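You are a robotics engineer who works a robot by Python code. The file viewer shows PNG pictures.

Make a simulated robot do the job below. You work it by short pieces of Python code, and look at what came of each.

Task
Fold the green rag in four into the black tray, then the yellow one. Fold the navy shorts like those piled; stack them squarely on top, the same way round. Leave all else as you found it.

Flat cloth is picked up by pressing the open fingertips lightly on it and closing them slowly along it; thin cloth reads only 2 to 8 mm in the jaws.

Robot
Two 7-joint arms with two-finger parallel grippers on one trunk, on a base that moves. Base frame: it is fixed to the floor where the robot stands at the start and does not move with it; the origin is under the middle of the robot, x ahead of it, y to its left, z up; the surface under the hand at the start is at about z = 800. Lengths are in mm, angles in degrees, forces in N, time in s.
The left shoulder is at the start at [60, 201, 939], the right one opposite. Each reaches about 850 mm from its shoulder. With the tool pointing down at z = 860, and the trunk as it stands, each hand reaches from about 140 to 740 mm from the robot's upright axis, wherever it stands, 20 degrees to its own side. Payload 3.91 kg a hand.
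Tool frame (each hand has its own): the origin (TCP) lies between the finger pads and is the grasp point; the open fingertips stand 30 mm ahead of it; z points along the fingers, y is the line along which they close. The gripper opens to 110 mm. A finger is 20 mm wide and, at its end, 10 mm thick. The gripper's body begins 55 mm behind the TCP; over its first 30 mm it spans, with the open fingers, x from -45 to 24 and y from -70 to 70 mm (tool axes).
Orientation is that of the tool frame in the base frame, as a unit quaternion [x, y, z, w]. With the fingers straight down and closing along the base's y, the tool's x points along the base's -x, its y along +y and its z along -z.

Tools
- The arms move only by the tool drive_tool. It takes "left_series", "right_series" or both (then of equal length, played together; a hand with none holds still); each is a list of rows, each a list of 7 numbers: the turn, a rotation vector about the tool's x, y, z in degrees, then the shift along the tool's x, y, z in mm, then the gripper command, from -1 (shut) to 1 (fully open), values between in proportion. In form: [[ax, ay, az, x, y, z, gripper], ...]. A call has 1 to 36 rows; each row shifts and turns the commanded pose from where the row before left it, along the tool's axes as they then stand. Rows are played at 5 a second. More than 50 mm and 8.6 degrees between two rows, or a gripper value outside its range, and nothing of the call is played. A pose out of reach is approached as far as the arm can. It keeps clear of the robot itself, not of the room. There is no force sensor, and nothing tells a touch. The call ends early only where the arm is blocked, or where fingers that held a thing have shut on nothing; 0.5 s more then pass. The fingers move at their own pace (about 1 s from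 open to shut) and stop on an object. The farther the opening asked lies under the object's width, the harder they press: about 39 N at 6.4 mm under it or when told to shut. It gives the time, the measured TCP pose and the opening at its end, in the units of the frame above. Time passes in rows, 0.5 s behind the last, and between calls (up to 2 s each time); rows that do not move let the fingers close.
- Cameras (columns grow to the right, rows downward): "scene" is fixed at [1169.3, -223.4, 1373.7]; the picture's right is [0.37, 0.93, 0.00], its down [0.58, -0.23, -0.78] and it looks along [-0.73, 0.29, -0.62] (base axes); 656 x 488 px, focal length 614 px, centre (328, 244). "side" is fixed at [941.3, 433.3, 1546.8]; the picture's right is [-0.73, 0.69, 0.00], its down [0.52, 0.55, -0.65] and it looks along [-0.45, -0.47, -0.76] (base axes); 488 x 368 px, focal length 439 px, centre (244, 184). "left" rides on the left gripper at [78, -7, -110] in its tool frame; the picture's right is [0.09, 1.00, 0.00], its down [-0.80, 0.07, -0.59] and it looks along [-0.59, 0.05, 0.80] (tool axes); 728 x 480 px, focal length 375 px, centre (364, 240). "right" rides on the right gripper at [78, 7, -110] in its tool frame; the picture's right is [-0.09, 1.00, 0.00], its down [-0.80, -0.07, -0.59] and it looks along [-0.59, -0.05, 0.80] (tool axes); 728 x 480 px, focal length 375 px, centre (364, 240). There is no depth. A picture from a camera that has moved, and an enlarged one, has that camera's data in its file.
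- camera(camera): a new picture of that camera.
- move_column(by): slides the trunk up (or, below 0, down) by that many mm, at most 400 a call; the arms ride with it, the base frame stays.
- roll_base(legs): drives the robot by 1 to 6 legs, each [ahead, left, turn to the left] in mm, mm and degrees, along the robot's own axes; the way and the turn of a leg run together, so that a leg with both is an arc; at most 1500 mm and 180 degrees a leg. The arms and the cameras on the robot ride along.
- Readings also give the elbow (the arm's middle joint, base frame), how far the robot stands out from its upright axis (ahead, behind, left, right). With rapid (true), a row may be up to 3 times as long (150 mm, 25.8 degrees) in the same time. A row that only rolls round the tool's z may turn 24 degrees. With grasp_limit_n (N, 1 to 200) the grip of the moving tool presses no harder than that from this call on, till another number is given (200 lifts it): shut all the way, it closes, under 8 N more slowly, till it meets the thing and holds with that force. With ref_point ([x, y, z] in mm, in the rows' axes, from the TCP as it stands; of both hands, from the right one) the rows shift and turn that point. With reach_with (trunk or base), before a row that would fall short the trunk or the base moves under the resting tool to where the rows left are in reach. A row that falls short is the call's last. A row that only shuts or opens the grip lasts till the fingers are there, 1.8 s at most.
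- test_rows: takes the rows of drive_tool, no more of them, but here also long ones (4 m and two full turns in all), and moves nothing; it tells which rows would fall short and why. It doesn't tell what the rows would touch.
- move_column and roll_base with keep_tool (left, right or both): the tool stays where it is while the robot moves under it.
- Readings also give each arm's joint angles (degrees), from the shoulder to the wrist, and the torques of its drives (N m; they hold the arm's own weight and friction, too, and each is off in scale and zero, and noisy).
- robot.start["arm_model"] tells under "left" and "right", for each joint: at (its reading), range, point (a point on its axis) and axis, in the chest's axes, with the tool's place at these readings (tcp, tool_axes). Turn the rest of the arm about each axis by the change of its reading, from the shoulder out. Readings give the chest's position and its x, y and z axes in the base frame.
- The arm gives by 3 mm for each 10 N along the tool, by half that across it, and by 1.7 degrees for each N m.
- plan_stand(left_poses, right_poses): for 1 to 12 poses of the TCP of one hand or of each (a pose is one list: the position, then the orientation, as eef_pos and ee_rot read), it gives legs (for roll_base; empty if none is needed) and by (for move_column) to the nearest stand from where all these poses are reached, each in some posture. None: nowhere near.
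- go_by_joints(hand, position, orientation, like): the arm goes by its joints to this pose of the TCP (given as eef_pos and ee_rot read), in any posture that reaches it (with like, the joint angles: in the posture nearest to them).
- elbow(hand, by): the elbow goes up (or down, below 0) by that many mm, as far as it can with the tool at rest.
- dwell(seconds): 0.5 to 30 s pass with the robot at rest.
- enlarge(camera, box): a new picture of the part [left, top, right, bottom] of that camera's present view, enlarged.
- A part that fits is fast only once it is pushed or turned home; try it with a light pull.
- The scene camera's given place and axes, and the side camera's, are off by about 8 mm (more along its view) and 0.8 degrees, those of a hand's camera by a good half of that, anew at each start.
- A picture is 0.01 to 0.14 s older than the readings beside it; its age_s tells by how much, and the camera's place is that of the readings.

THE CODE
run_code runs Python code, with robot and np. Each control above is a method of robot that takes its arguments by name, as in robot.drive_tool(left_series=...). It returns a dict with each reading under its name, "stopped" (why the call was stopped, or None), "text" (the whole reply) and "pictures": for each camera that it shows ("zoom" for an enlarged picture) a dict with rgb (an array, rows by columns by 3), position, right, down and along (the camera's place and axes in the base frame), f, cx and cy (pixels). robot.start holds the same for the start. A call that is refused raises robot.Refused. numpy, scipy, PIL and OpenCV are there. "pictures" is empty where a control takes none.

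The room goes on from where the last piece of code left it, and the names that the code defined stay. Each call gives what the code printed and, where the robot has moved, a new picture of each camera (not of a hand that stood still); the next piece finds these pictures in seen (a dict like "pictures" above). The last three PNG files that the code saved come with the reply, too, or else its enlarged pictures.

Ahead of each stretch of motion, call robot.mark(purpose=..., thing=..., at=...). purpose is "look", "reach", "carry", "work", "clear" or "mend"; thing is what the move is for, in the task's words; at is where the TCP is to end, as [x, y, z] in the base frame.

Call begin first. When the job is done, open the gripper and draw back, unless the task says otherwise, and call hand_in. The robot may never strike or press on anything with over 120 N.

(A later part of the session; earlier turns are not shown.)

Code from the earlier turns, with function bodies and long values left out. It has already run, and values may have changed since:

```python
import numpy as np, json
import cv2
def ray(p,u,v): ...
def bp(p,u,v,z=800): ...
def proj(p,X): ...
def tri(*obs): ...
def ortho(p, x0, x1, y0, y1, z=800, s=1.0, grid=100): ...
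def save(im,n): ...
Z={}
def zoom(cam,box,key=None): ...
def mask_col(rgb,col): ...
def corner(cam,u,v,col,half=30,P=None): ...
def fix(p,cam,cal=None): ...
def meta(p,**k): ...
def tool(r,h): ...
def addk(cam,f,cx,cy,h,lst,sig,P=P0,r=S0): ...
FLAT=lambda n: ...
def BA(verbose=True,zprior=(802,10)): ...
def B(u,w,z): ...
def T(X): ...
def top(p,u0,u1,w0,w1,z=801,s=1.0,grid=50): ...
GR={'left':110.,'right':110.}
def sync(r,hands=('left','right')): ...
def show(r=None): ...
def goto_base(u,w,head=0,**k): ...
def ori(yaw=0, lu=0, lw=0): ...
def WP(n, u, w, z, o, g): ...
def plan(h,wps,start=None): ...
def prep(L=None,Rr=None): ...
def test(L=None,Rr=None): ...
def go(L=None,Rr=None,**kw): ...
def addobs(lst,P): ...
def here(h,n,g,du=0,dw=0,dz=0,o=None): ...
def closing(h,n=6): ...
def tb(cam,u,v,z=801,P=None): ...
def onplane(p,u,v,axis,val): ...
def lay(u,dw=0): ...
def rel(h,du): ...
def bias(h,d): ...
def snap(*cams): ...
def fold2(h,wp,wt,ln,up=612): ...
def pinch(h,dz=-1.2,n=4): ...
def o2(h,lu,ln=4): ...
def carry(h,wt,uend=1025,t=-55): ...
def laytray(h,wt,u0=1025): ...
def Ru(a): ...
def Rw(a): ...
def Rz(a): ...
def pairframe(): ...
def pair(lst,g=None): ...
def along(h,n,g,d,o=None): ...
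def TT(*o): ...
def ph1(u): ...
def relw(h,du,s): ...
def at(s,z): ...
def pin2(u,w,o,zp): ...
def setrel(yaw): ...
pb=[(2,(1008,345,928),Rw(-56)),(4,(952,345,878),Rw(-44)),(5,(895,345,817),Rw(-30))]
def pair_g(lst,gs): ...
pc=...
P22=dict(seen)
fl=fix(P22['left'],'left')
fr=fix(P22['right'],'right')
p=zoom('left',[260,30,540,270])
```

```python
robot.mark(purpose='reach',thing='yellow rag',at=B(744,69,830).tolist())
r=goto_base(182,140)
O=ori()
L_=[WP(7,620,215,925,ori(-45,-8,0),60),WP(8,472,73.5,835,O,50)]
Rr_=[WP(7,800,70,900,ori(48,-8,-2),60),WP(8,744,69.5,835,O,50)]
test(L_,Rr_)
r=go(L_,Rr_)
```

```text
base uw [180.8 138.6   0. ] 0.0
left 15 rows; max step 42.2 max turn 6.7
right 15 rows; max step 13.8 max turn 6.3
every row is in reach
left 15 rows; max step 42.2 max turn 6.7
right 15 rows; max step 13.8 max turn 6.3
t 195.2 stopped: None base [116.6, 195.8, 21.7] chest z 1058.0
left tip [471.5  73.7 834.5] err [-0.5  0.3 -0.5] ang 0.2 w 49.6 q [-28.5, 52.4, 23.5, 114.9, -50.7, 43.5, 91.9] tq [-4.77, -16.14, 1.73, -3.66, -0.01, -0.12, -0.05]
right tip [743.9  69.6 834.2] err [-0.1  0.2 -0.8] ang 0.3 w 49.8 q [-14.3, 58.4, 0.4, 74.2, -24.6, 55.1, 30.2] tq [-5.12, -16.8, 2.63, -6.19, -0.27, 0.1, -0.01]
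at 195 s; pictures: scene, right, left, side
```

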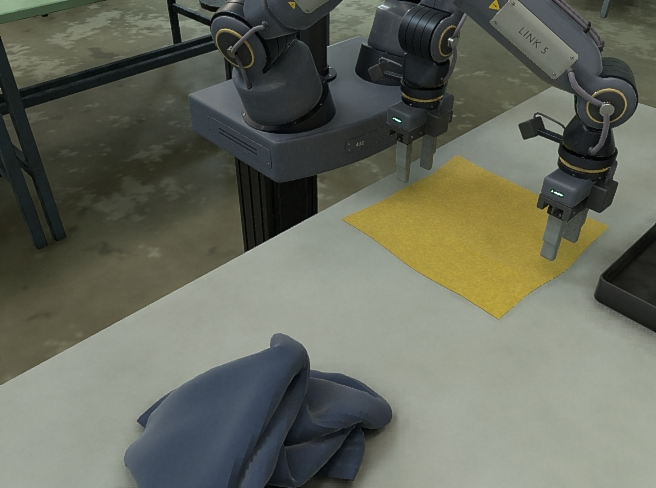

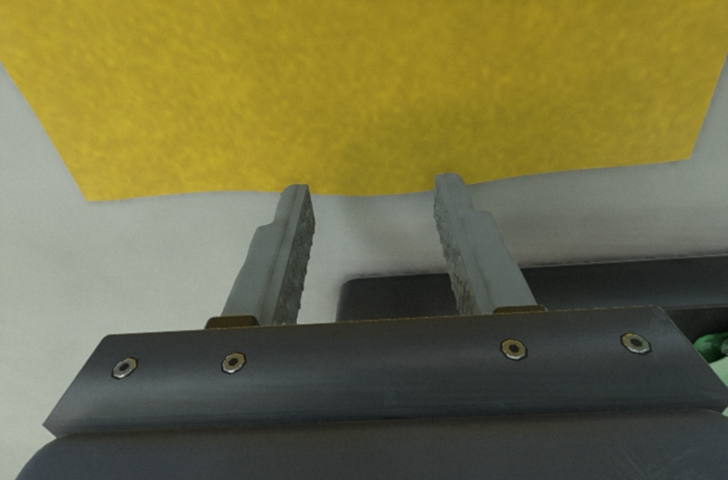

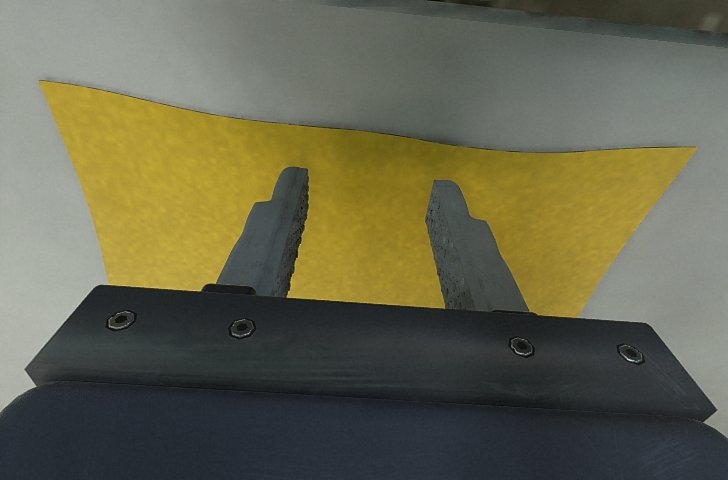

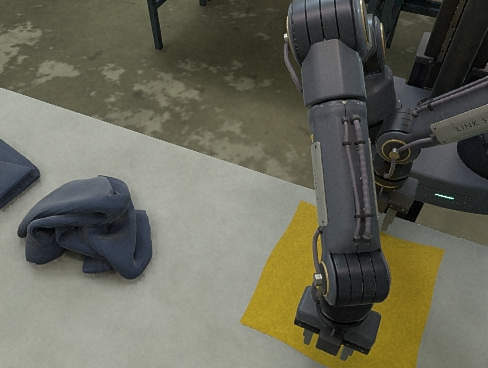

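```python
nr,nl,fr_,fl_=tb('left',38,80),tb('left',698,147),tb('right',88,202),tb('right',691,158)
print(nr,nl,fr_,fl_,tb('left',365,131),tb('right',370,196))
wn=(nr[1]+nl[1])/2;wf=(fr_[1]+fl_[1])/2;print(wn,wf)
def pin1(u,w): return [WP(3,u,w,808,O,50),WP(2,u,w,798.3,O,50),WP(4,u,w,798.3,O,12),WP(1,u,w,798.3,O,0)]
r=go(pin1(470.5,wn-3.3),pin1(745.5,wf-0.7))
```

```text
[447.6 -73.4 801. ] [448.8 228.4 801. ] [752.5 -80.6 801. ] [752.7 221.7 801. ] [456.4  70.6 801. ] [761.   67.1 801. ]
77.5 70.55
left 10 rows; max step 10.8 max turn 0.0
right 10 rows; max step 10.8 max turn 0.0
t 203.5 stopped: None base [116.7, 195.7, 21.7] chest z 1058.0
left tip [471.3  73.4 801.4] err [ 0.7 -0.6  3.1] ang 0.4 w 2.9 q [-29.3, 57.1, 20.3, 114.8, -55.9, 39.1, 95.6] tq [-4.15, -13.74, 0.65, -2.21, 0.18, 0.29, 0.02]
right tip [746.   70.3 801.5] err [0.4 0.5 3.2] ang 0.4 w 8.4 q [-13.4, 62.1, -0.2, 73.6, -25.2, 51.4, 30.3] tq [-4.15, -13.25, 1.62, -4.33, -0.27, -0.22, 0.06]
at 204 s; pictures: scene, right, left, side
```

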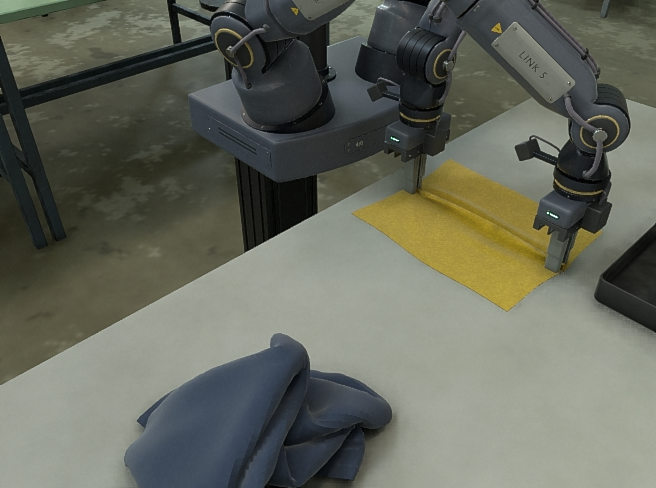

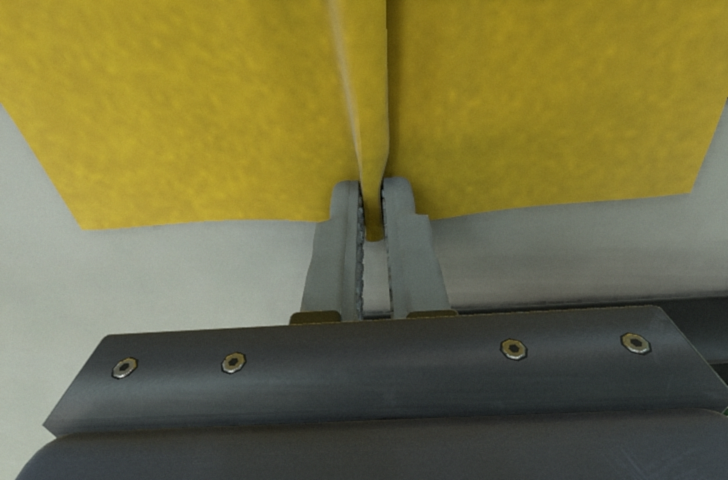

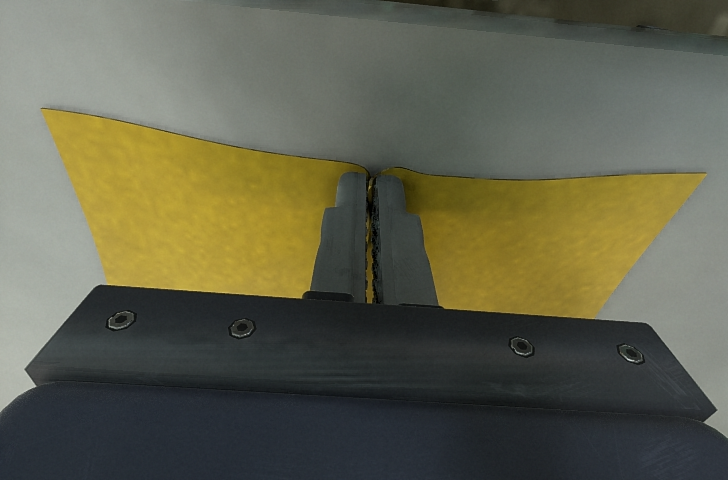

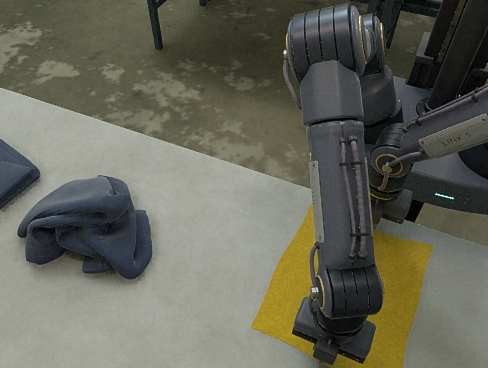

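```python
a,b,c,d=tb('left',40,108),tb('left',707,172),tb('right',81,230),tb('right',693,191)
print(a,b,c,d);print('near',73.4-a[1],b[1]-73.4,'far',70.3-c[1],d[1]-70.3)
if abs((73.4-a[1])-(b[1]-73.4))<12 and abs((70.3-c[1])-(d[1]-70.3))<12:
    robot.mark(purpose='work',thing='yellow rag',at=B(745,190,838).tolist())
    def ll(u,w): return [WP(3,u,w-3,840,O,0),WP(7,u,5,946,O,0),WP(3,u,38,933,ori(0,0,6),0),WP(4,u,104,874,ori(0,0,17),0),WP(5,u,172,811,ori(0,0,27),0)]
    L_,Rr_=ll(470.5,74),ll(746,70)
    rt=test(L_,Rr_)
    if 'every row is in reach' in rt['text']: r=go(L_,Rr_)
```

```text
[447.  -49.9 801. ] [448.  206.6 801. ] [751.5 -60.4 801. ] [752.6 201.1 801. ]
near 123.30000000000001 133.2 far 130.7 130.8
left 22 rows; max step 26.0 max turn 2.8
right 22 rows; max step 26.0 max turn 2.8
every row is in reach
left 22 rows; max step 26.0 max turn 2.8
right 22 rows; max step 26.0 max turn 2.8
t 208.5 stopped: None base [116.7, 195.7, 21.7] chest z 1058.1
left tip [470.3 173.4 811.8] err [-0.2  1.4  0.8] ang 0.1 w 2.9 q [1.8, 41.5, 13.9, 137.2, -65.3, 2.5, 73.6] tq [-5.35, -12.57, 1.13, -1.59, 0.21, -0.6, 0.0]
right tip [745.8 172.9 810.1] err [-0.3  0.9 -0.8] ang 0.4 w 7.8 q [-33.6, 85.0, -6.1, 40.9, -32.8, 83.3, 43.9] tq [-5.19, -19.88, 1.02, -6.65, -0.6, 0.17, 0.03]
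at 209 s; pictures: scene, right, left, side
```

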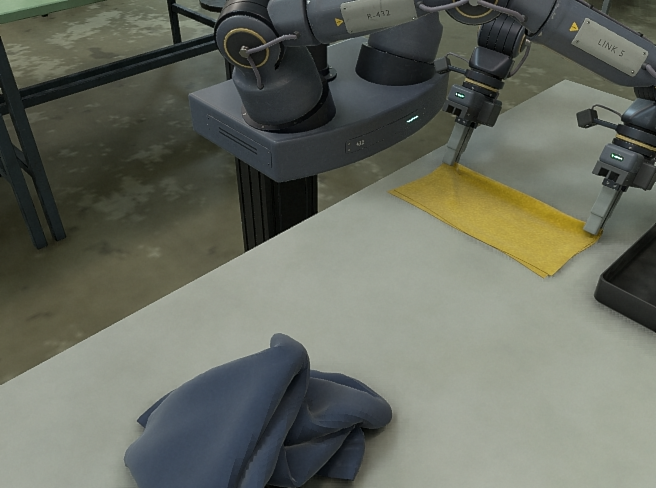

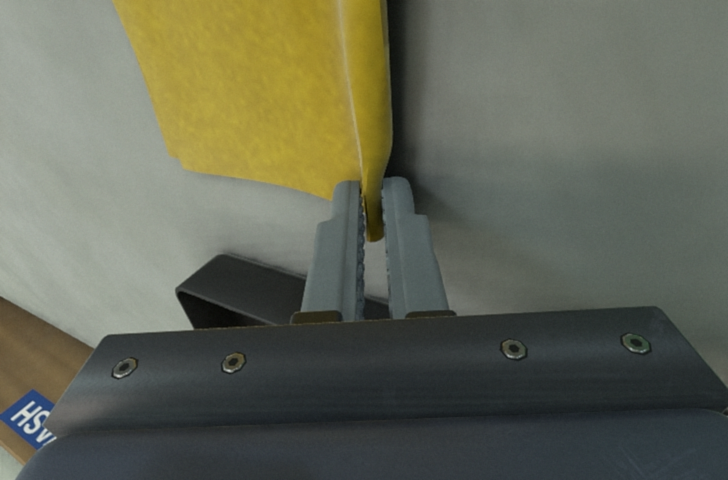

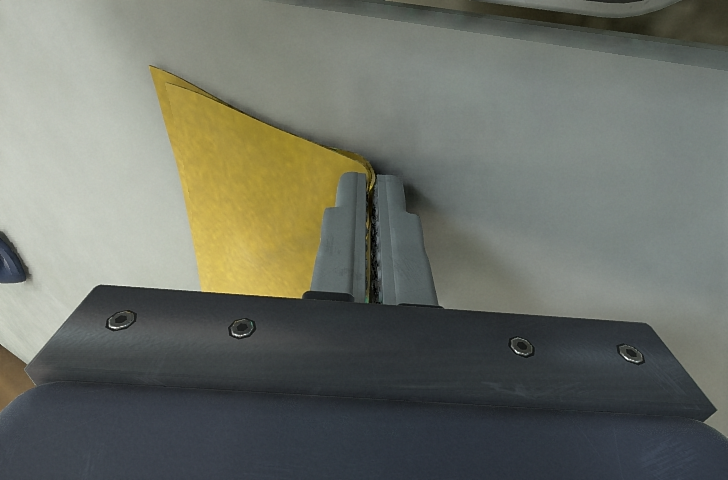

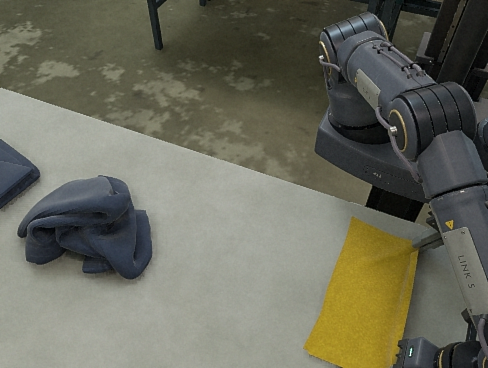

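```python
print(tb('left',149,65),tb('left',166,83,803),tb('right',183,169),tb('right',169,157,803))
robot.mark(purpose='clear',thing='yellow rag',at=B(745,195,866).tolist())
def relw(h,s): return [here(h,2,22,dz=3,dw=1*s),here(h,3,32,dw=24*s,dz=24)]
r=go(relw('left',1),relw('right',1))
robot.mark(purpose='reach',thing='yellow rag',at=B(603,60,833).tolist())
OL2=ori(-90,0,5.5);OR2=ori(90,0,-2.5)
L_=[WP(4,490,205,870,ori(-25,0,20),50),WP(8,540,190,875,ori(-84,0,8),78),WP(4,603,174,850,OL2,78)]
Rr_=[WP(4,745,150,870,ori(25,0,18),50),WP(8,670,55,875,ori(84,0,-1),78),WP(4,603,62,850,OR2,78)]
rt=test(L_,Rr_)
if 'every row is in reach' in rt['text']: r=go(L_,Rr_)
```

```text
[444.4  37.9 801. ] [450.5  50.8 803. ] [755.8  43.1 801. ] [748.   37.8 803. ]
left 5 rows; max step 14.6 max turn 0.0
right 5 rows; max step 14.6 max turn 0.0
t 211.1 stopped: None base [116.7, 195.7, 21.7] chest z 1058.1
left tip [471.  196.3 834.2] err [ 0.5  0.3 -0.8] ang 0.1 w 31.9 q [20.3, 37.8, 31.3, 138.4, -58.5, 13.8, 62.8] tq [-5.02, -12.02, 1.36, -2.23, 0.12, -0.67, 0.04]
right tip [746.2 197.4 834.1] err [ 0.2  1.4 -0.9] ang 0.3 w 31.7 q [-35.6, 87.1, -5.7, 32.9, -31.9, 89.9, 42.4] tq [-5.4, -19.87, 0.61, -6.72, -0.61, 0.35, 0.03]
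left 16 rows; max step 21.2 max turn 7.5
right 16 rows; max step 21.2 max turn 7.7
every row is in reach
left 16 rows; max step 21.2 max turn 7.5
right 16 rows; max step 21.2 max turn 7.7
t 215.3 stopped: None base [116.7, 195.7, 21.7] chest z 1057.6
left tip [603.7 174.3 849.9] err [ 0.6  0.4 -0.1] ang 0.1 w 77.5 q [14.3, 56.4, 49.7, 106.6, -65.8, 61.0, -18.7] tq [-6.17, -18.14, 3.54, -3.42, 0.18, -0.06, -0.02]
right tip [602.6  62.9 849.4] err [-0.4  1.  -0.6] ang 0.2 w 77.7 q [-4.5, 42.4, 17.7, 108.7, -42.7, 44.9, -36.9] tq [-3.93, -12.13, 3.4, -4.7, -0.18, -0.01, 0.02]
at 215 s; pictures: scene, right, left, side
```

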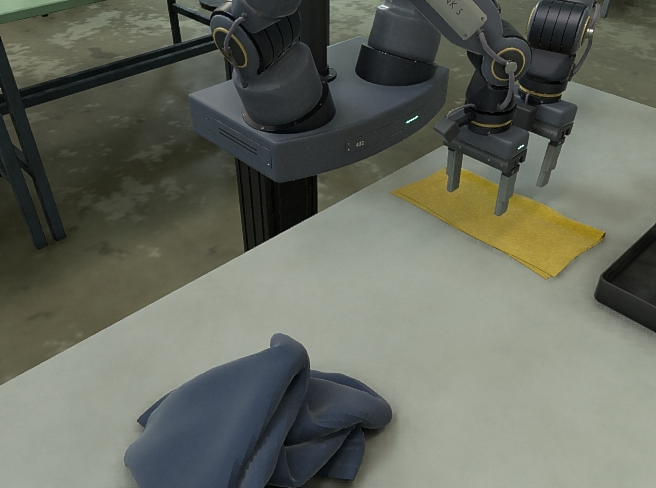

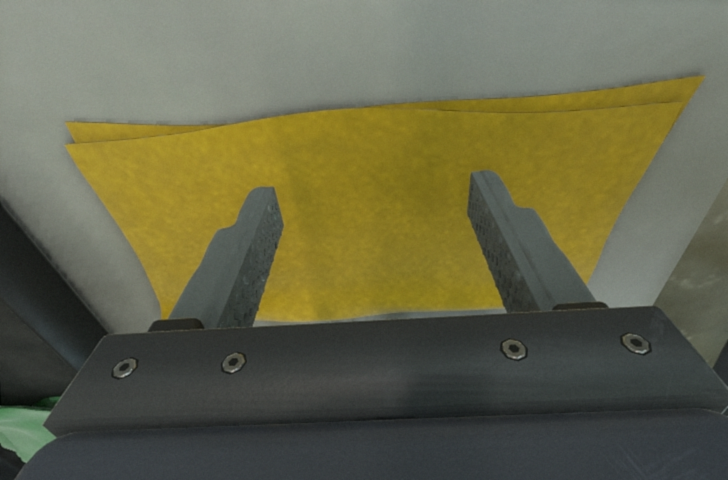

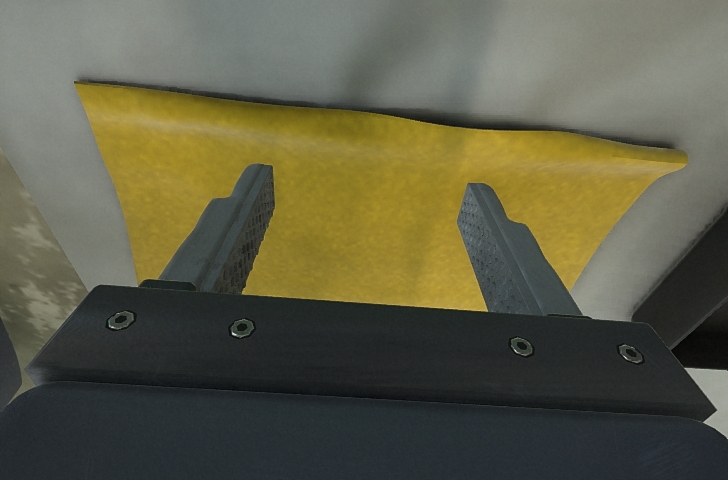

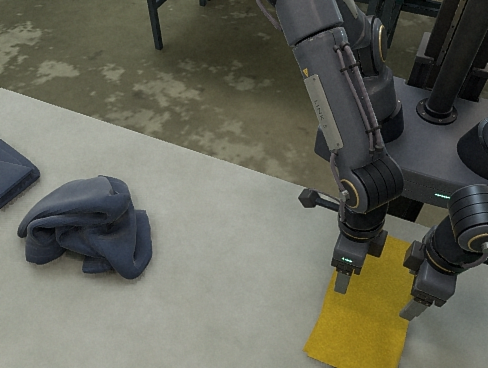

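```python
P23=dict(seen)
print('far bot',tb('right',66,122),'far top',tb('right',65,145,803),'near bot',tb('right',704,75),'near top',tb('right',683,103,803))
print('crease near',tb('left',74,81,809),'far',tb('left',688,158,810),'mid',tb('left',370,114,808))
save(np.hstack([top(fix(P23[c],c),430,790,0,220,z=804,s=2.2,grid=20) for c in('left','right')]),'c.png')
```

```text
far bot [752.6  35.9 801. ] far top [758.4  46.7 803. ] near bot [449.7  39.6 801. ] near top [455.2  51.2 803. ]
crease near [468.2 193.5 809. ] far [762.3 184.1 810. ] mid [601.5 190.6 808. ]
at 215 s; pictures: c.png
```

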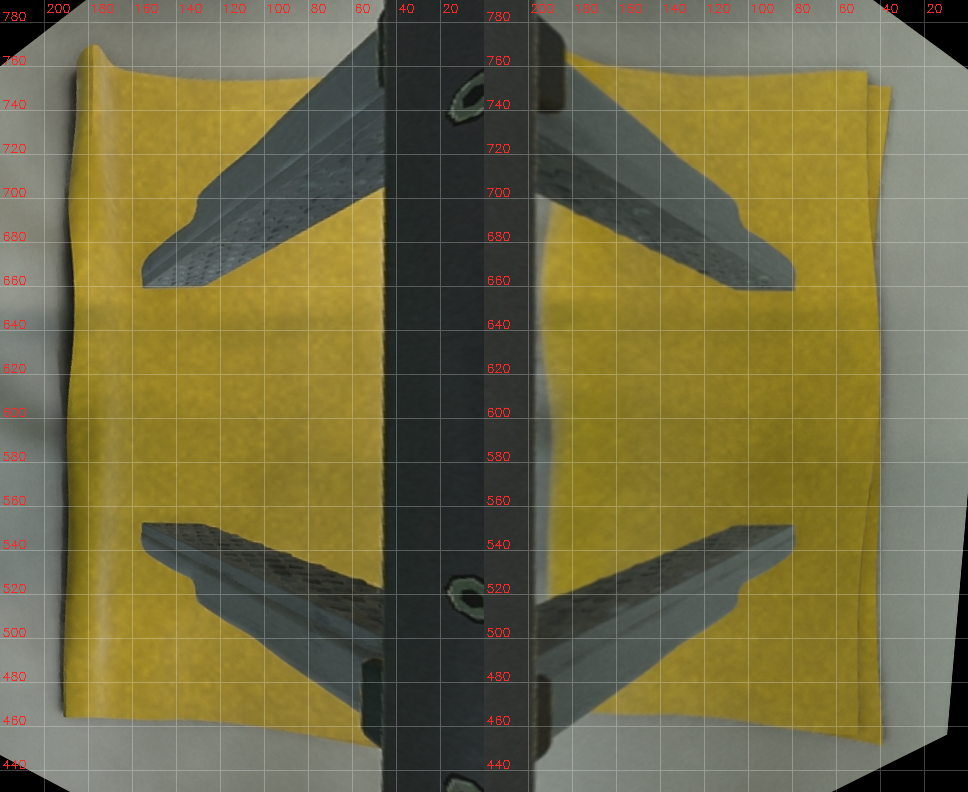

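```python
bias('left',(0.4,0.3,-0.3));bias('right',(-0.2,0.9,-0.7))
OL2=ori(-91.5,0,5.5);OR2=ori(88.5,0,-2.5)
r=go(pin2(611,172.5,OL2,800.3),pin2(605,62,OR2,800.0))
p=zoom('left',[280,100,480,240]);save(p['rgb'],'a.png')
p=zoom('right',[280,100,480,240]);save(p['rgb'],'b.png')
```

```text
left 13 rows; max step 12.3 max turn 0.4
right 13 rows; max step 11.8 max turn 0.4
t 226.5 stopped: None base [116.6, 195.7, 21.7] chest z 1058.1
left tip [611.5 171.3 802.6] err [ 0.4 -1.   2.2] ang 0.5 w 4.2 q [14.0, 62.4, 45.1, 104.9, -71.9, 57.0, -18.8] tq [-5.23, -16.51, 1.83, -2.63, -0.13, 0.27, -0.01]
right tip [605.1  62.7 803.1] err [0.1 0.8 3.1] ang 0.3 w 6.3 q [-5.5, 48.8, 13.2, 108.1, -47.0, 38.6, -33.0] tq [-3.08, -10.89, 1.78, -3.45, -0.4, -0.01, 0.02]
at 227 s; pictures: scene, right, left, side, a.png, b.png
```

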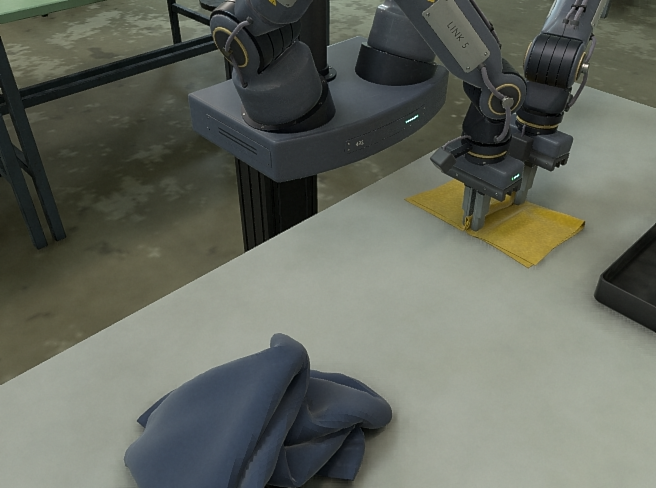

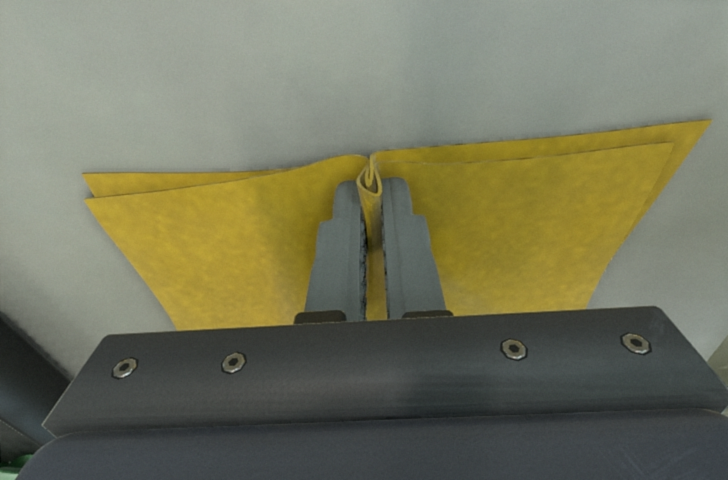

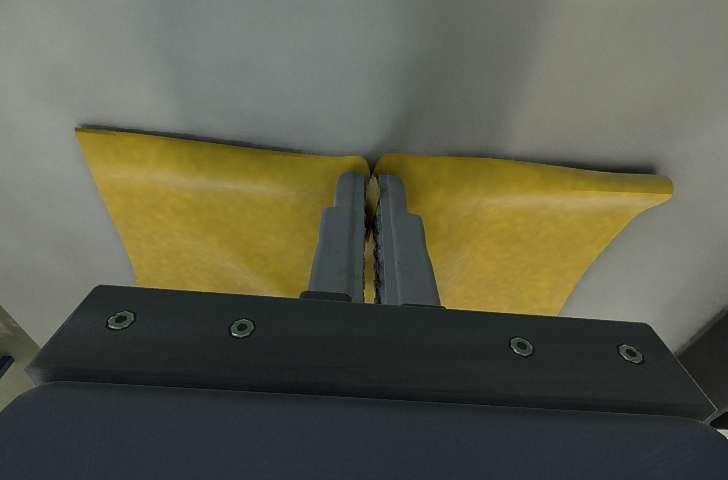

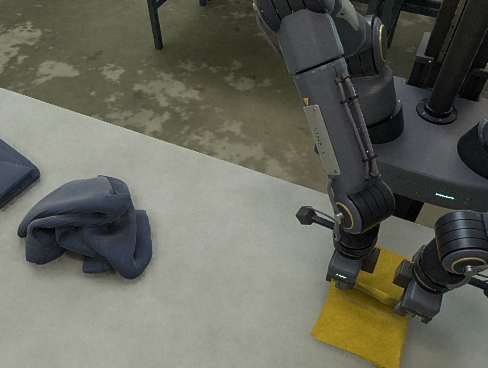

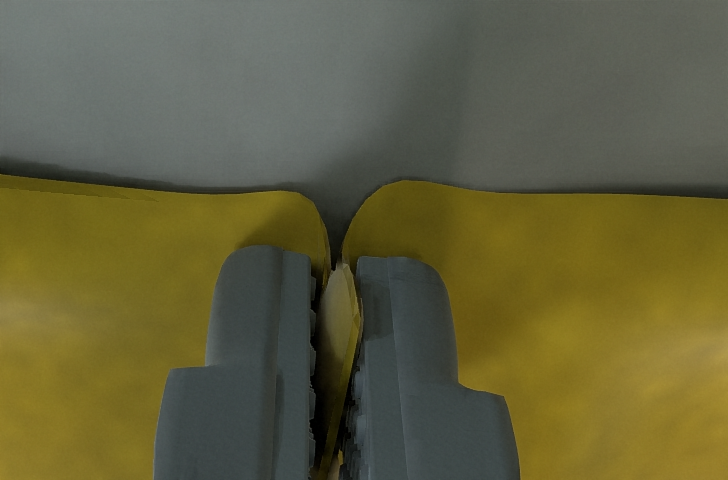

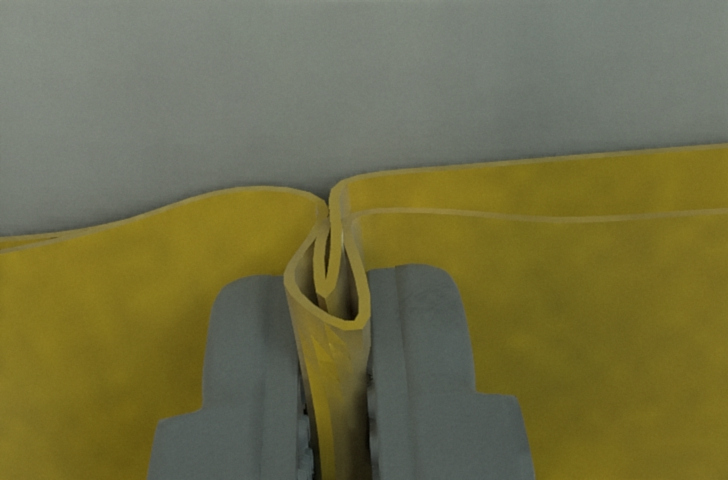

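```python
print(tb('right',82,173),tb('right',85,200,803),tb('right',712,120),tb('right',674,142,803))
c=setrel(-1.5);print(c)
robot.mark(purpose='carry',thing='yellow rag',at=B(882,155,845).tolist())
wt=155
pa=[(3,(c[0],c[1],845),Rz(-1.5)),(7,(700,130,988),Rw(-12)),(5,(865,148,995),Rw(-35)),(6,(1035,wt,957),Rw(-60))]
pb=[(2,(1008,wt,928),Rw(-56)),(4,(952,wt,878),Rw(-44)),(5,(895,wt,817),Rw(-30))]
rt=test(*pair(pa+pb))
if 'every row is in reach' in rt['text']: r=go(*pair(pa))
```

```text
[721.4  38.9 801. ] [725.6  50.  803. ] [479.9  42.8 801. ] [491.8  49.2 803. ]
[608.   117.25 800.15]
left 32 rows; max step 36.2 max turn 4.6
right 32 rows; max step 36.3 max turn 4.6
every row is in reach
left 21 rows; max step 35.2 max turn 4.6
right 21 rows; max step 35.4 max turn 4.6
t 231.3 stopped: None base [116.7, 195.8, 21.7] chest z 1058.1
left tip [1036.3  210.4  958.9] err [0.7 0.1 0.6] ang 0.2 w 4.0 q [4.0, 75.2, 41.9, 45.3, -106.4, 30.2, -33.3] tq [-6.52, -28.6, 1.74, -5.22, -0.6, -0.34, -0.02]
right tip [1034.5  100.1  957.1] err [0.2 0.4 1.6] ang 0.4 w 4.6 q [-14.1, 73.3, 0.6, 41.6, -73.8, 21.0, -28.1] tq [-5.32, -20.72, 0.54, -7.65, -0.73, -0.11, 0.07]
at 231 s; pictures: scene, right, left, side
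```

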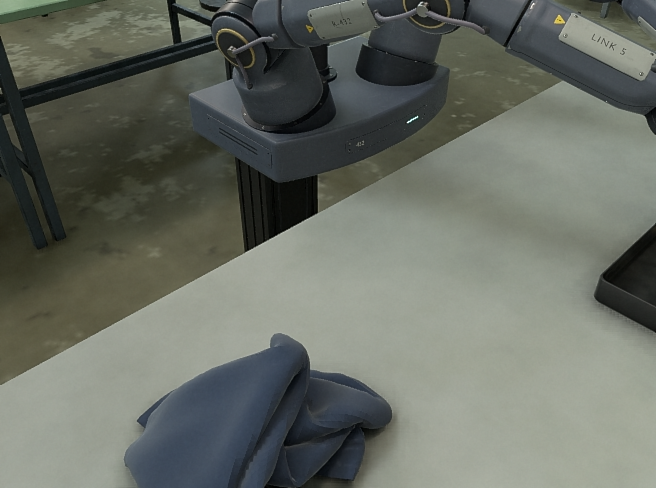

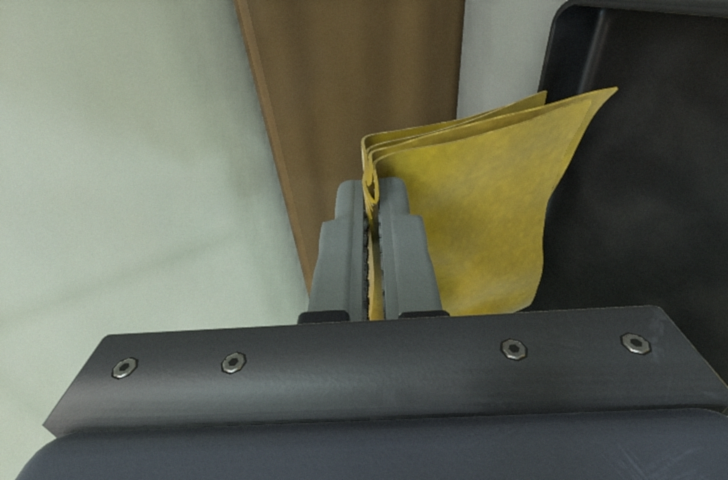

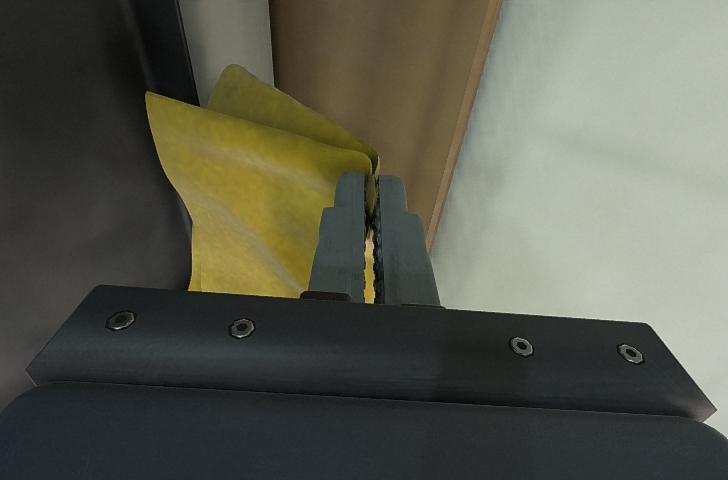

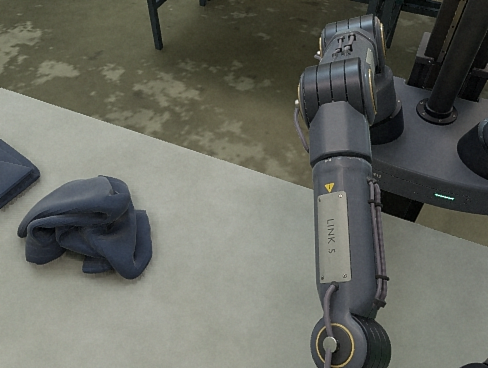

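```python
pb=[(2,(1008,wt,928),Rw(-56)),(4,(952,wt,878),Rw(-44)),(5,(895,wt,817),Rw(-30))]
r=go(*pair(pb))
```

```text
left 11 rows; max step 19.0 max turn 3.0
right 11 rows; max step 19.0 max turn 3.0
t 236.5 stopped: None base [116.7, 195.8, 21.7] chest z 1057.7
left tip [896.4 210.2 817.5] err [-0.  -0.  -0.4] ang 0.3 w 4.0 q [11.3, 73.6, 42.0, 65.6, -89.0, 45.5, -36.8] tq [-6.52, -25.26, 3.05, -4.44, -0.42, 0.17, -0.02]
right tip [894.1  99.7 817.2] err [ 0.3 -0.   1. ] ang 0.3 w 4.6 q [-8.1, 69.5, 11.4, 62.5, -62.0, 34.6, -38.1] tq [-4.41, -18.34, 2.13, -5.5, -0.46, 0.16, 0.0]
at 237 s; pictures: scene, right, left, side
```

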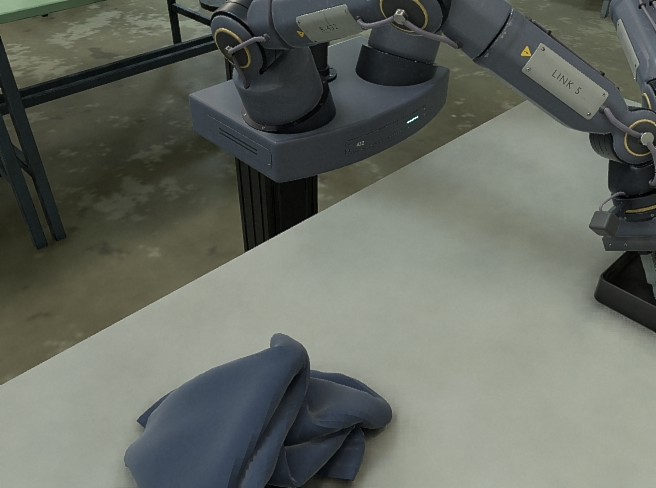

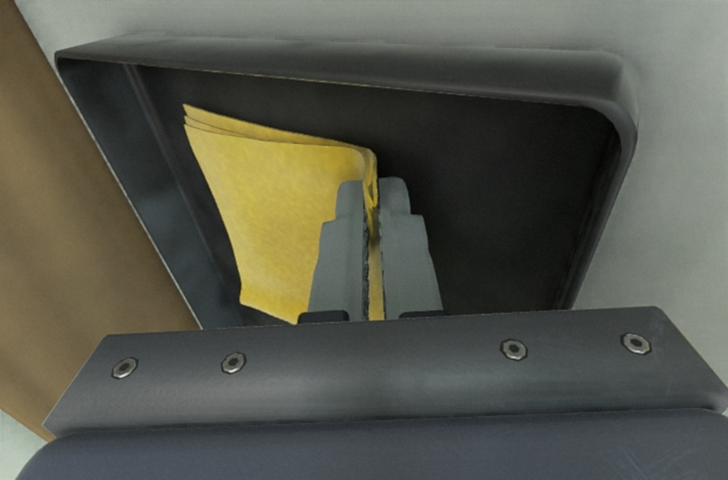

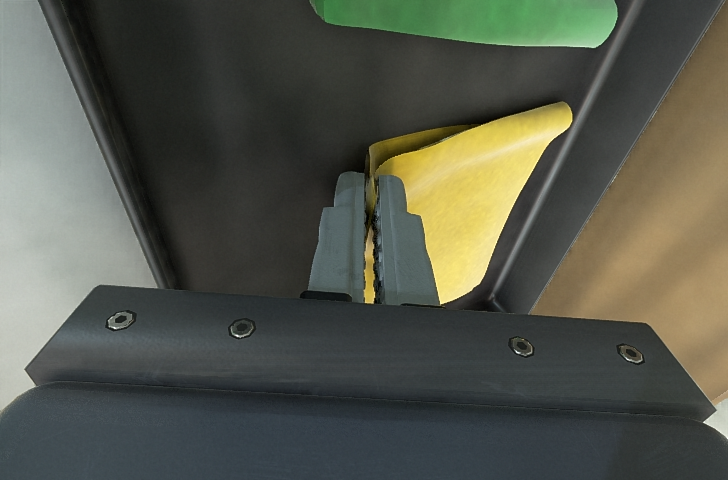

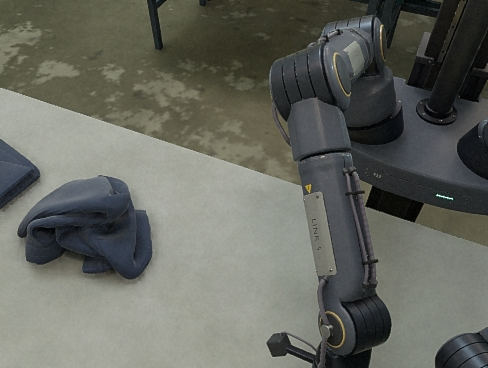

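```python
robot.mark(purpose='clear',thing='yellow rag',at=B(860,155,960).tolist())
pc=[(2,(894,wt,820),Rw(-29)),(2,(886,wt,822),Rw(-24)),(4,(862,wt,820),Rw(-14)),(2,(860,wt,845),Rw(-14)),(4,(870,wt,925),Rw(-20))]
r=go(*pair_g(pc,[26,26,26,26,70]))
```

```text
left 14 rows; max step 23.8 max turn 2.5
right 14 rows; max step 23.7 max turn 2.5
t 239.8 stopped: None base [116.6, 195.7, 21.7] chest z 1057.7
left tip [871.3 210.  926. ] err [-0.1 -0.4  0.3] ang 0.0 w 69.7 q [8.5, 66.4, 51.9, 59.3, -73.8, 67.0, -49.7] tq [-7.84, -24.79, 3.2, -3.88, -0.12, -0.61, 0.03]
right tip [868.8  99.4 925.1] err [ 0.1 -0.3  0.7] ang 0.2 w 69.7 q [-8.3, 61.4, 21.1, 56.4, -49.3, 57.7, -52.4] tq [-6.33, -17.83, 3.39, -6.4, -0.34, -0.2, 0.01]
at 240 s; pictures: scene, right, left, side
```

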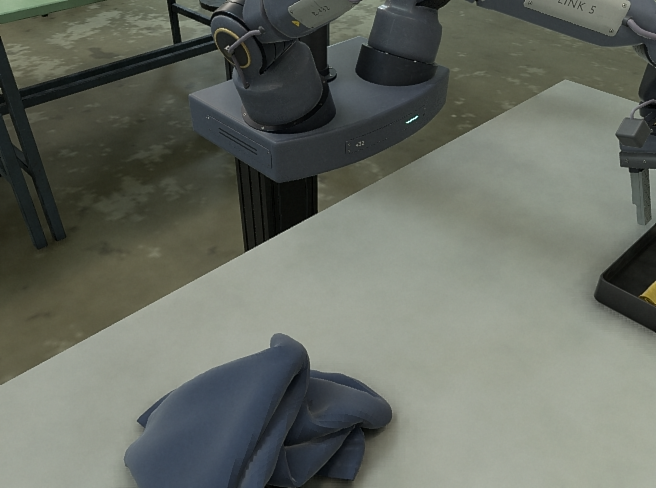

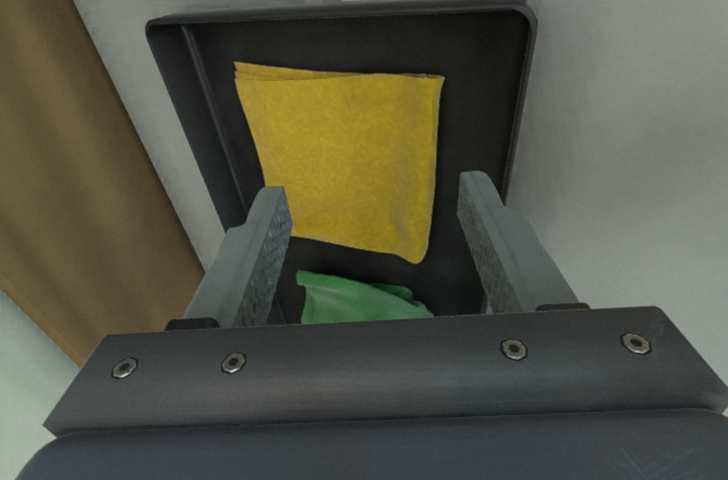

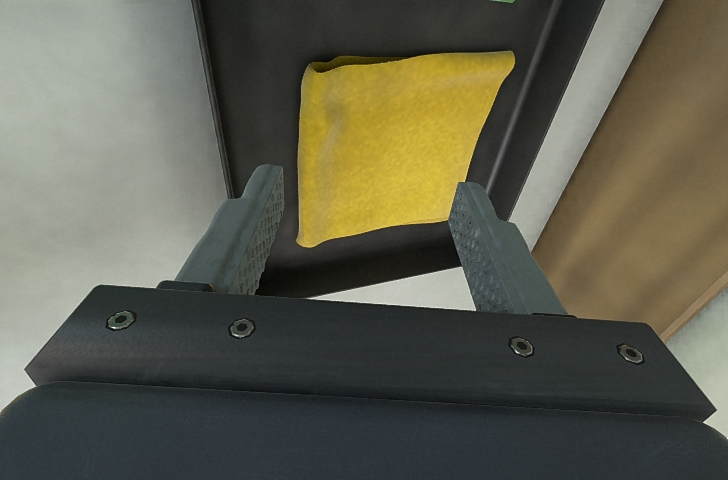

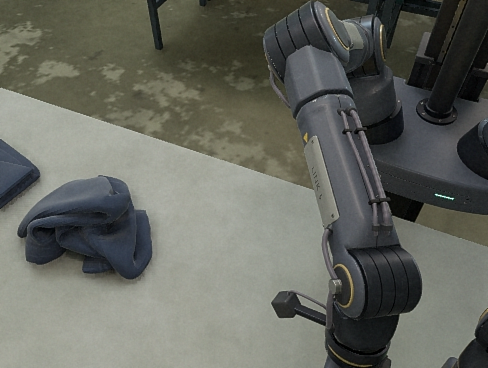

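```python
robot.mark(purpose='reach',thing='navy shorts',at=B(600,-400,1090).tolist())
L_=[WP(4,830,235,985,ori(-70,-14,4),110),WP(10,600,160,1060,ori(0),110)]
Rr_=[WP(4,820,40,990,ori(70,-14,-2),110),WP(10,640,-220,1110,ori(0),110)]
rt=test(L_,Rr_)
if 'every row is in reach' in rt['text']:
    r=go(L_,Rr_)
    r=goto_base(182,-420);show()
```

```text
left 14 rows; max step 34.4 max turn 7.2
right 14 rows; max step 40.5 max turn 7.1
every row is in reach
left 14 rows; max step 34.4 max turn 7.2
right 14 rows; max step 40.5 max turn 7.1
t 243.6 stopped: None base [116.6, 195.8, 21.7] chest z 1058.2
left tip [ 600.2  159.3 1059.9] err [ 0.2 -0.7 -0.1] ang 0.1 w 109.6 q [-0.9, 36.7, 51.6, 88.6, -40.7, 86.7, 60.1] tq [-5.87, -15.18, 2.31, -6.18, 0.07, 0.07, -0.02]
right tip [ 639.5 -220.1 1111. ] err [-0.4 -0.1  1. ] ang 0.3 w 109.8 q [13.6, 15.2, 9.1, 75.3, -22.4, 87.9, -4.3] tq [-3.16, -11.4, 2.68, -6.75, -0.24, -0.01, 0.07]
base uw [ 182.1 -423.5    0. ] 0.2
t 247.1 stopped: None base [325.8, -326.1, 21.9] chest z 1058.2
left tip [ 600.6 -399.8 1060.2] err [0. 0. 0.] ang 0.0 w 109.6 q [-0.8, 36.6, 51.7, 88.6, -40.6, 86.6, 60.0] tq [-5.62, -15.17, 2.48, -6.03, 0.1, 0.01, 0.0]
right tip [ 640.1 -779.6 1110.9] err [0. 0. 0.] ang 0.0 w 109.8 q [13.6, 15.2, 9.1, 75.3, -22.4, 87.9, -4.3] tq [-2.75, -10.81, 2.75, -7.29, -0.2, 0.06, 0.03]
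at 247 s; pictures: scene, right, left, side
```

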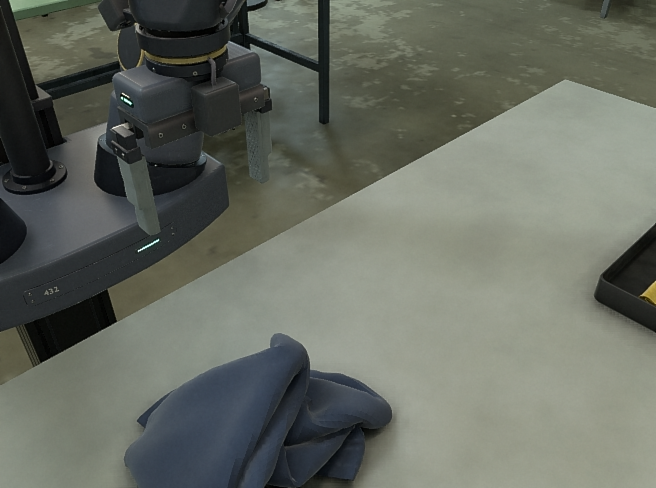

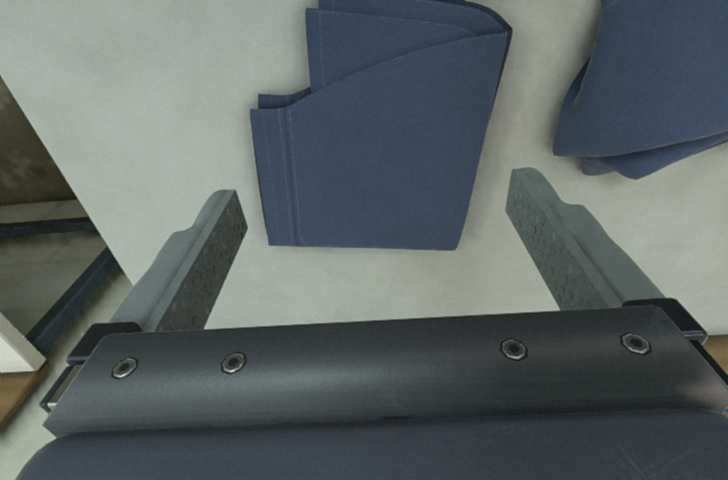

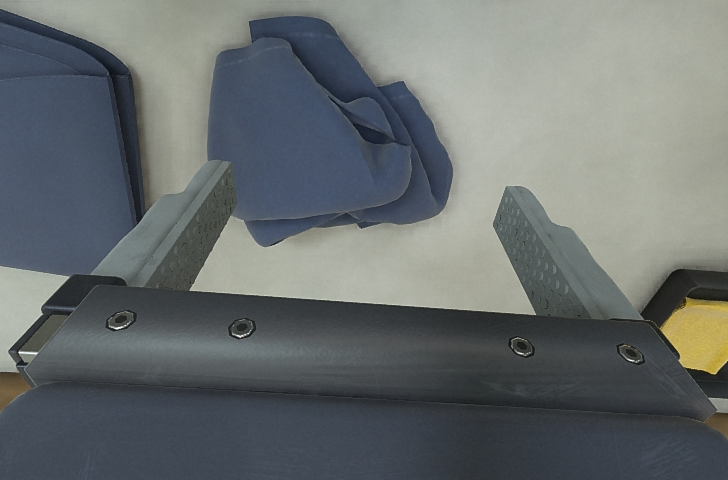

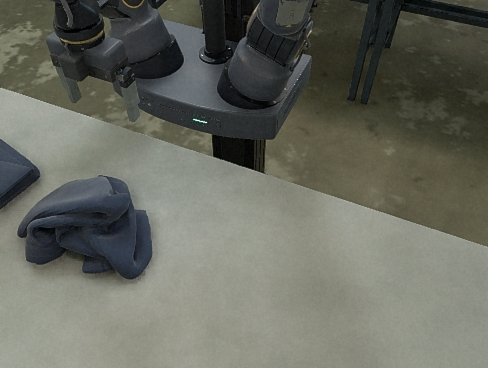

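```python
P24=dict(seen)
def bright(im,g=0.65): return (255*(im/255.)**g).astype(np.uint8)
def zsave(cam,box,name,key=None,g=0.7,up=1.5):
    p=zoom(cam,box,key);im=bright(p['rgb'],g)
    if up!=1: im=cv2.resize(im,None,fx=up,fy=up,interpolation=cv2.INTER_CUBIC)
    save(im,name);return p
zsave('right',[230,0,540,265],'a.png','pile_r')
zsave('left',[0,0,200,290],'b.png','pile_l')
zsave('left',[190,5,470,255],'c.png','heap_l')
```

```text
at 247 s; pictures: a.png, b.png, c.png
```

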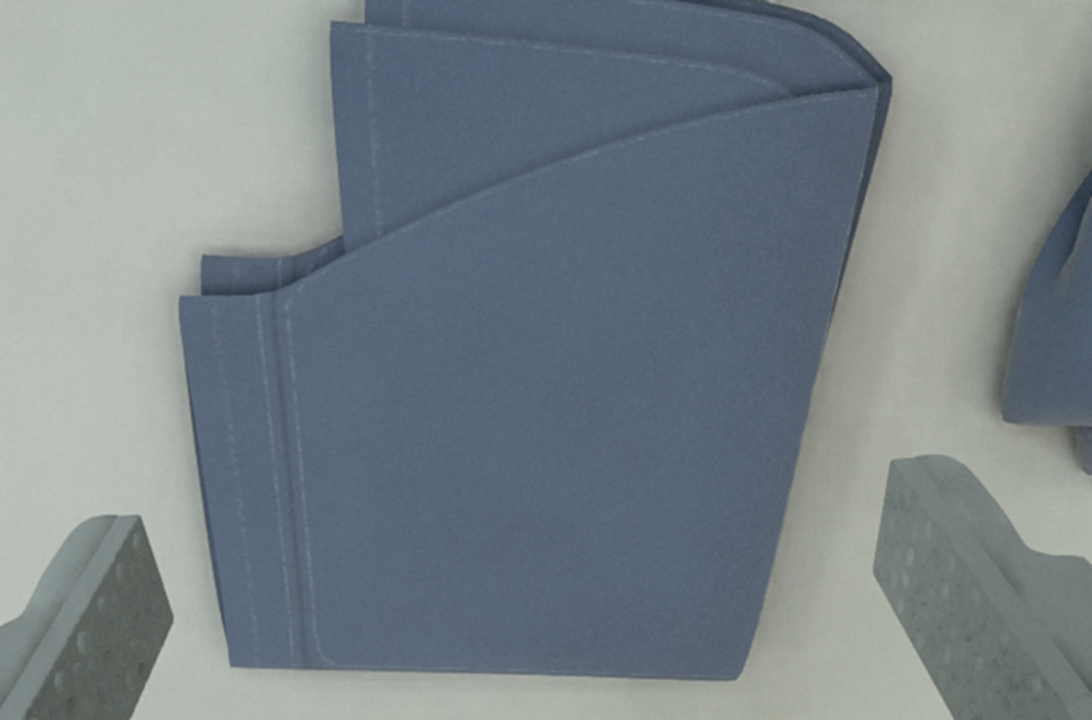

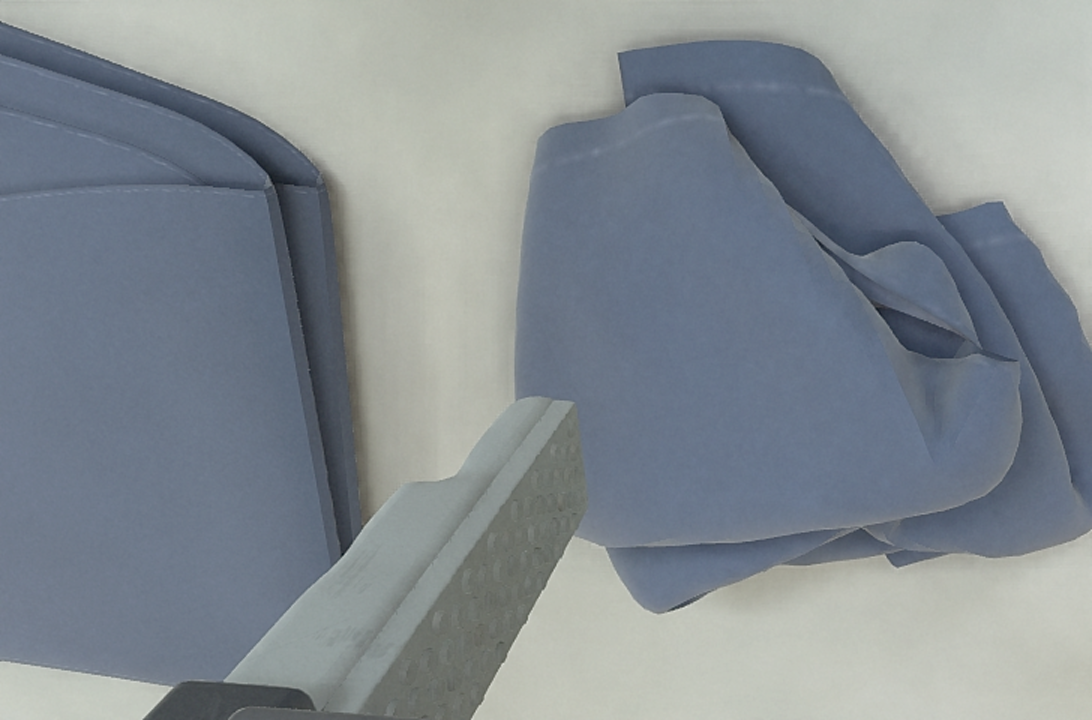

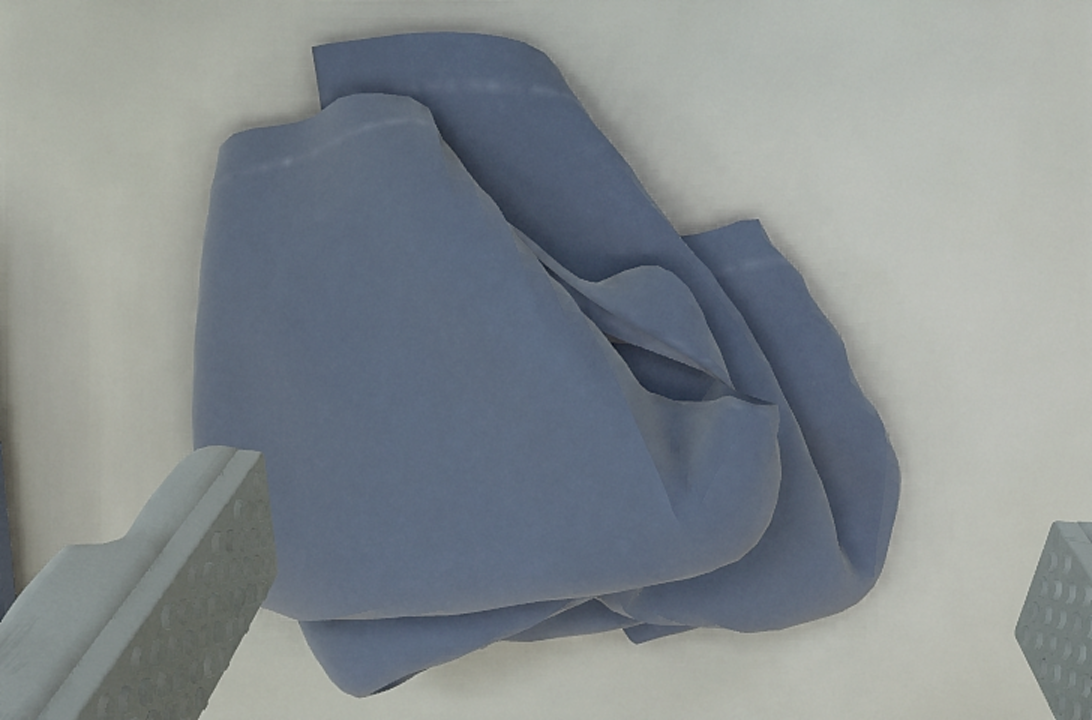

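```python
fl=fix(P24['left'],'left');fr=fix(P24['right'],'right');fd=fix(P24['side'],'side')
pr=fix(Z['pile_r'],'right');pl=fix(Z['pile_l'],'left')
k=1/1.5
print('top fold near corner');A=TT((pr,874*k,88*k),(pl,268*k,187*k))
print('second');A2=TT((pr,889*k,76*k),(pl,318*k,177*k))
print('leg seam meets');TT((pr,797*k,95*k),(pl,205*k,183*k))
for n,q in dict(waist_near=(179,296),waist_far=(230,666),fold_far=(740,679),hem_near=(331,21),hem_in=(344,250),w2_near=(201,255),h2=(366,20)).items(): print(n,[onplane(pr,q[0]*k,q[1]*k,2,z) for z in(A[2],A[2]-10,A2[2])])
save(bright(np.hstack([top(fr,540,960,-1000,-600,z=A[2],s=1.6),top(fl,540,960,-900,-600,z=A[2],s=1.6)])),'a.png')
zsave('side',[0,125,80,215],'b.png')
```

```text
top fold near corner
[ 628.4 -642.9  823.2] [[-0.1, -1.7], [0.4, 1.6]]
second
[ 627.4 -632.6  806.5] [[-0.1, -1.8], [0.5, 1.7]]
leg seam meets
[ 629.7 -669.5  818.7] [[-0.0, -0.2], [0.1, 0.2]]
waist_near [array([ 681. , -916.9,  823.2]), array([ 683.9, -920.2,  813.2]), array([ 685.8, -922.5,  806.5])]
waist_far [array([ 871.5, -941.9,  823.2]), array([ 878.8, -945.9,  813.2]), array([ 883.8, -948.5,  806.5])]
fold_far [array([ 902.5, -675.5,  823.2]), array([ 910.6, -673.1,  813.2]), array([ 916. , -671.5,  806.5])]
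hem_near [array([ 591.1, -837.1,  823.2]), array([ 591.8, -838.5,  813.2]), array([ 592.3, -839.5,  806.5])]
hem_in [array([ 668.9, -846. ,  823.2]), array([ 671.5, -847.7,  813.2]), array([ 673.2, -848.8,  806.5])]
w2_near [array([ 665.8, -903.7,  823.2]), array([ 668.3, -906.7,  813.2]), array([ 670. , -908.7,  806.5])]
h2 [array([ 591.9, -824.6,  823.2]), array([ 592.7, -825.8,  813.2]), array([ 593.2, -826.6,  806.5])]
at 247 s; pictures: a.png, b.png
```

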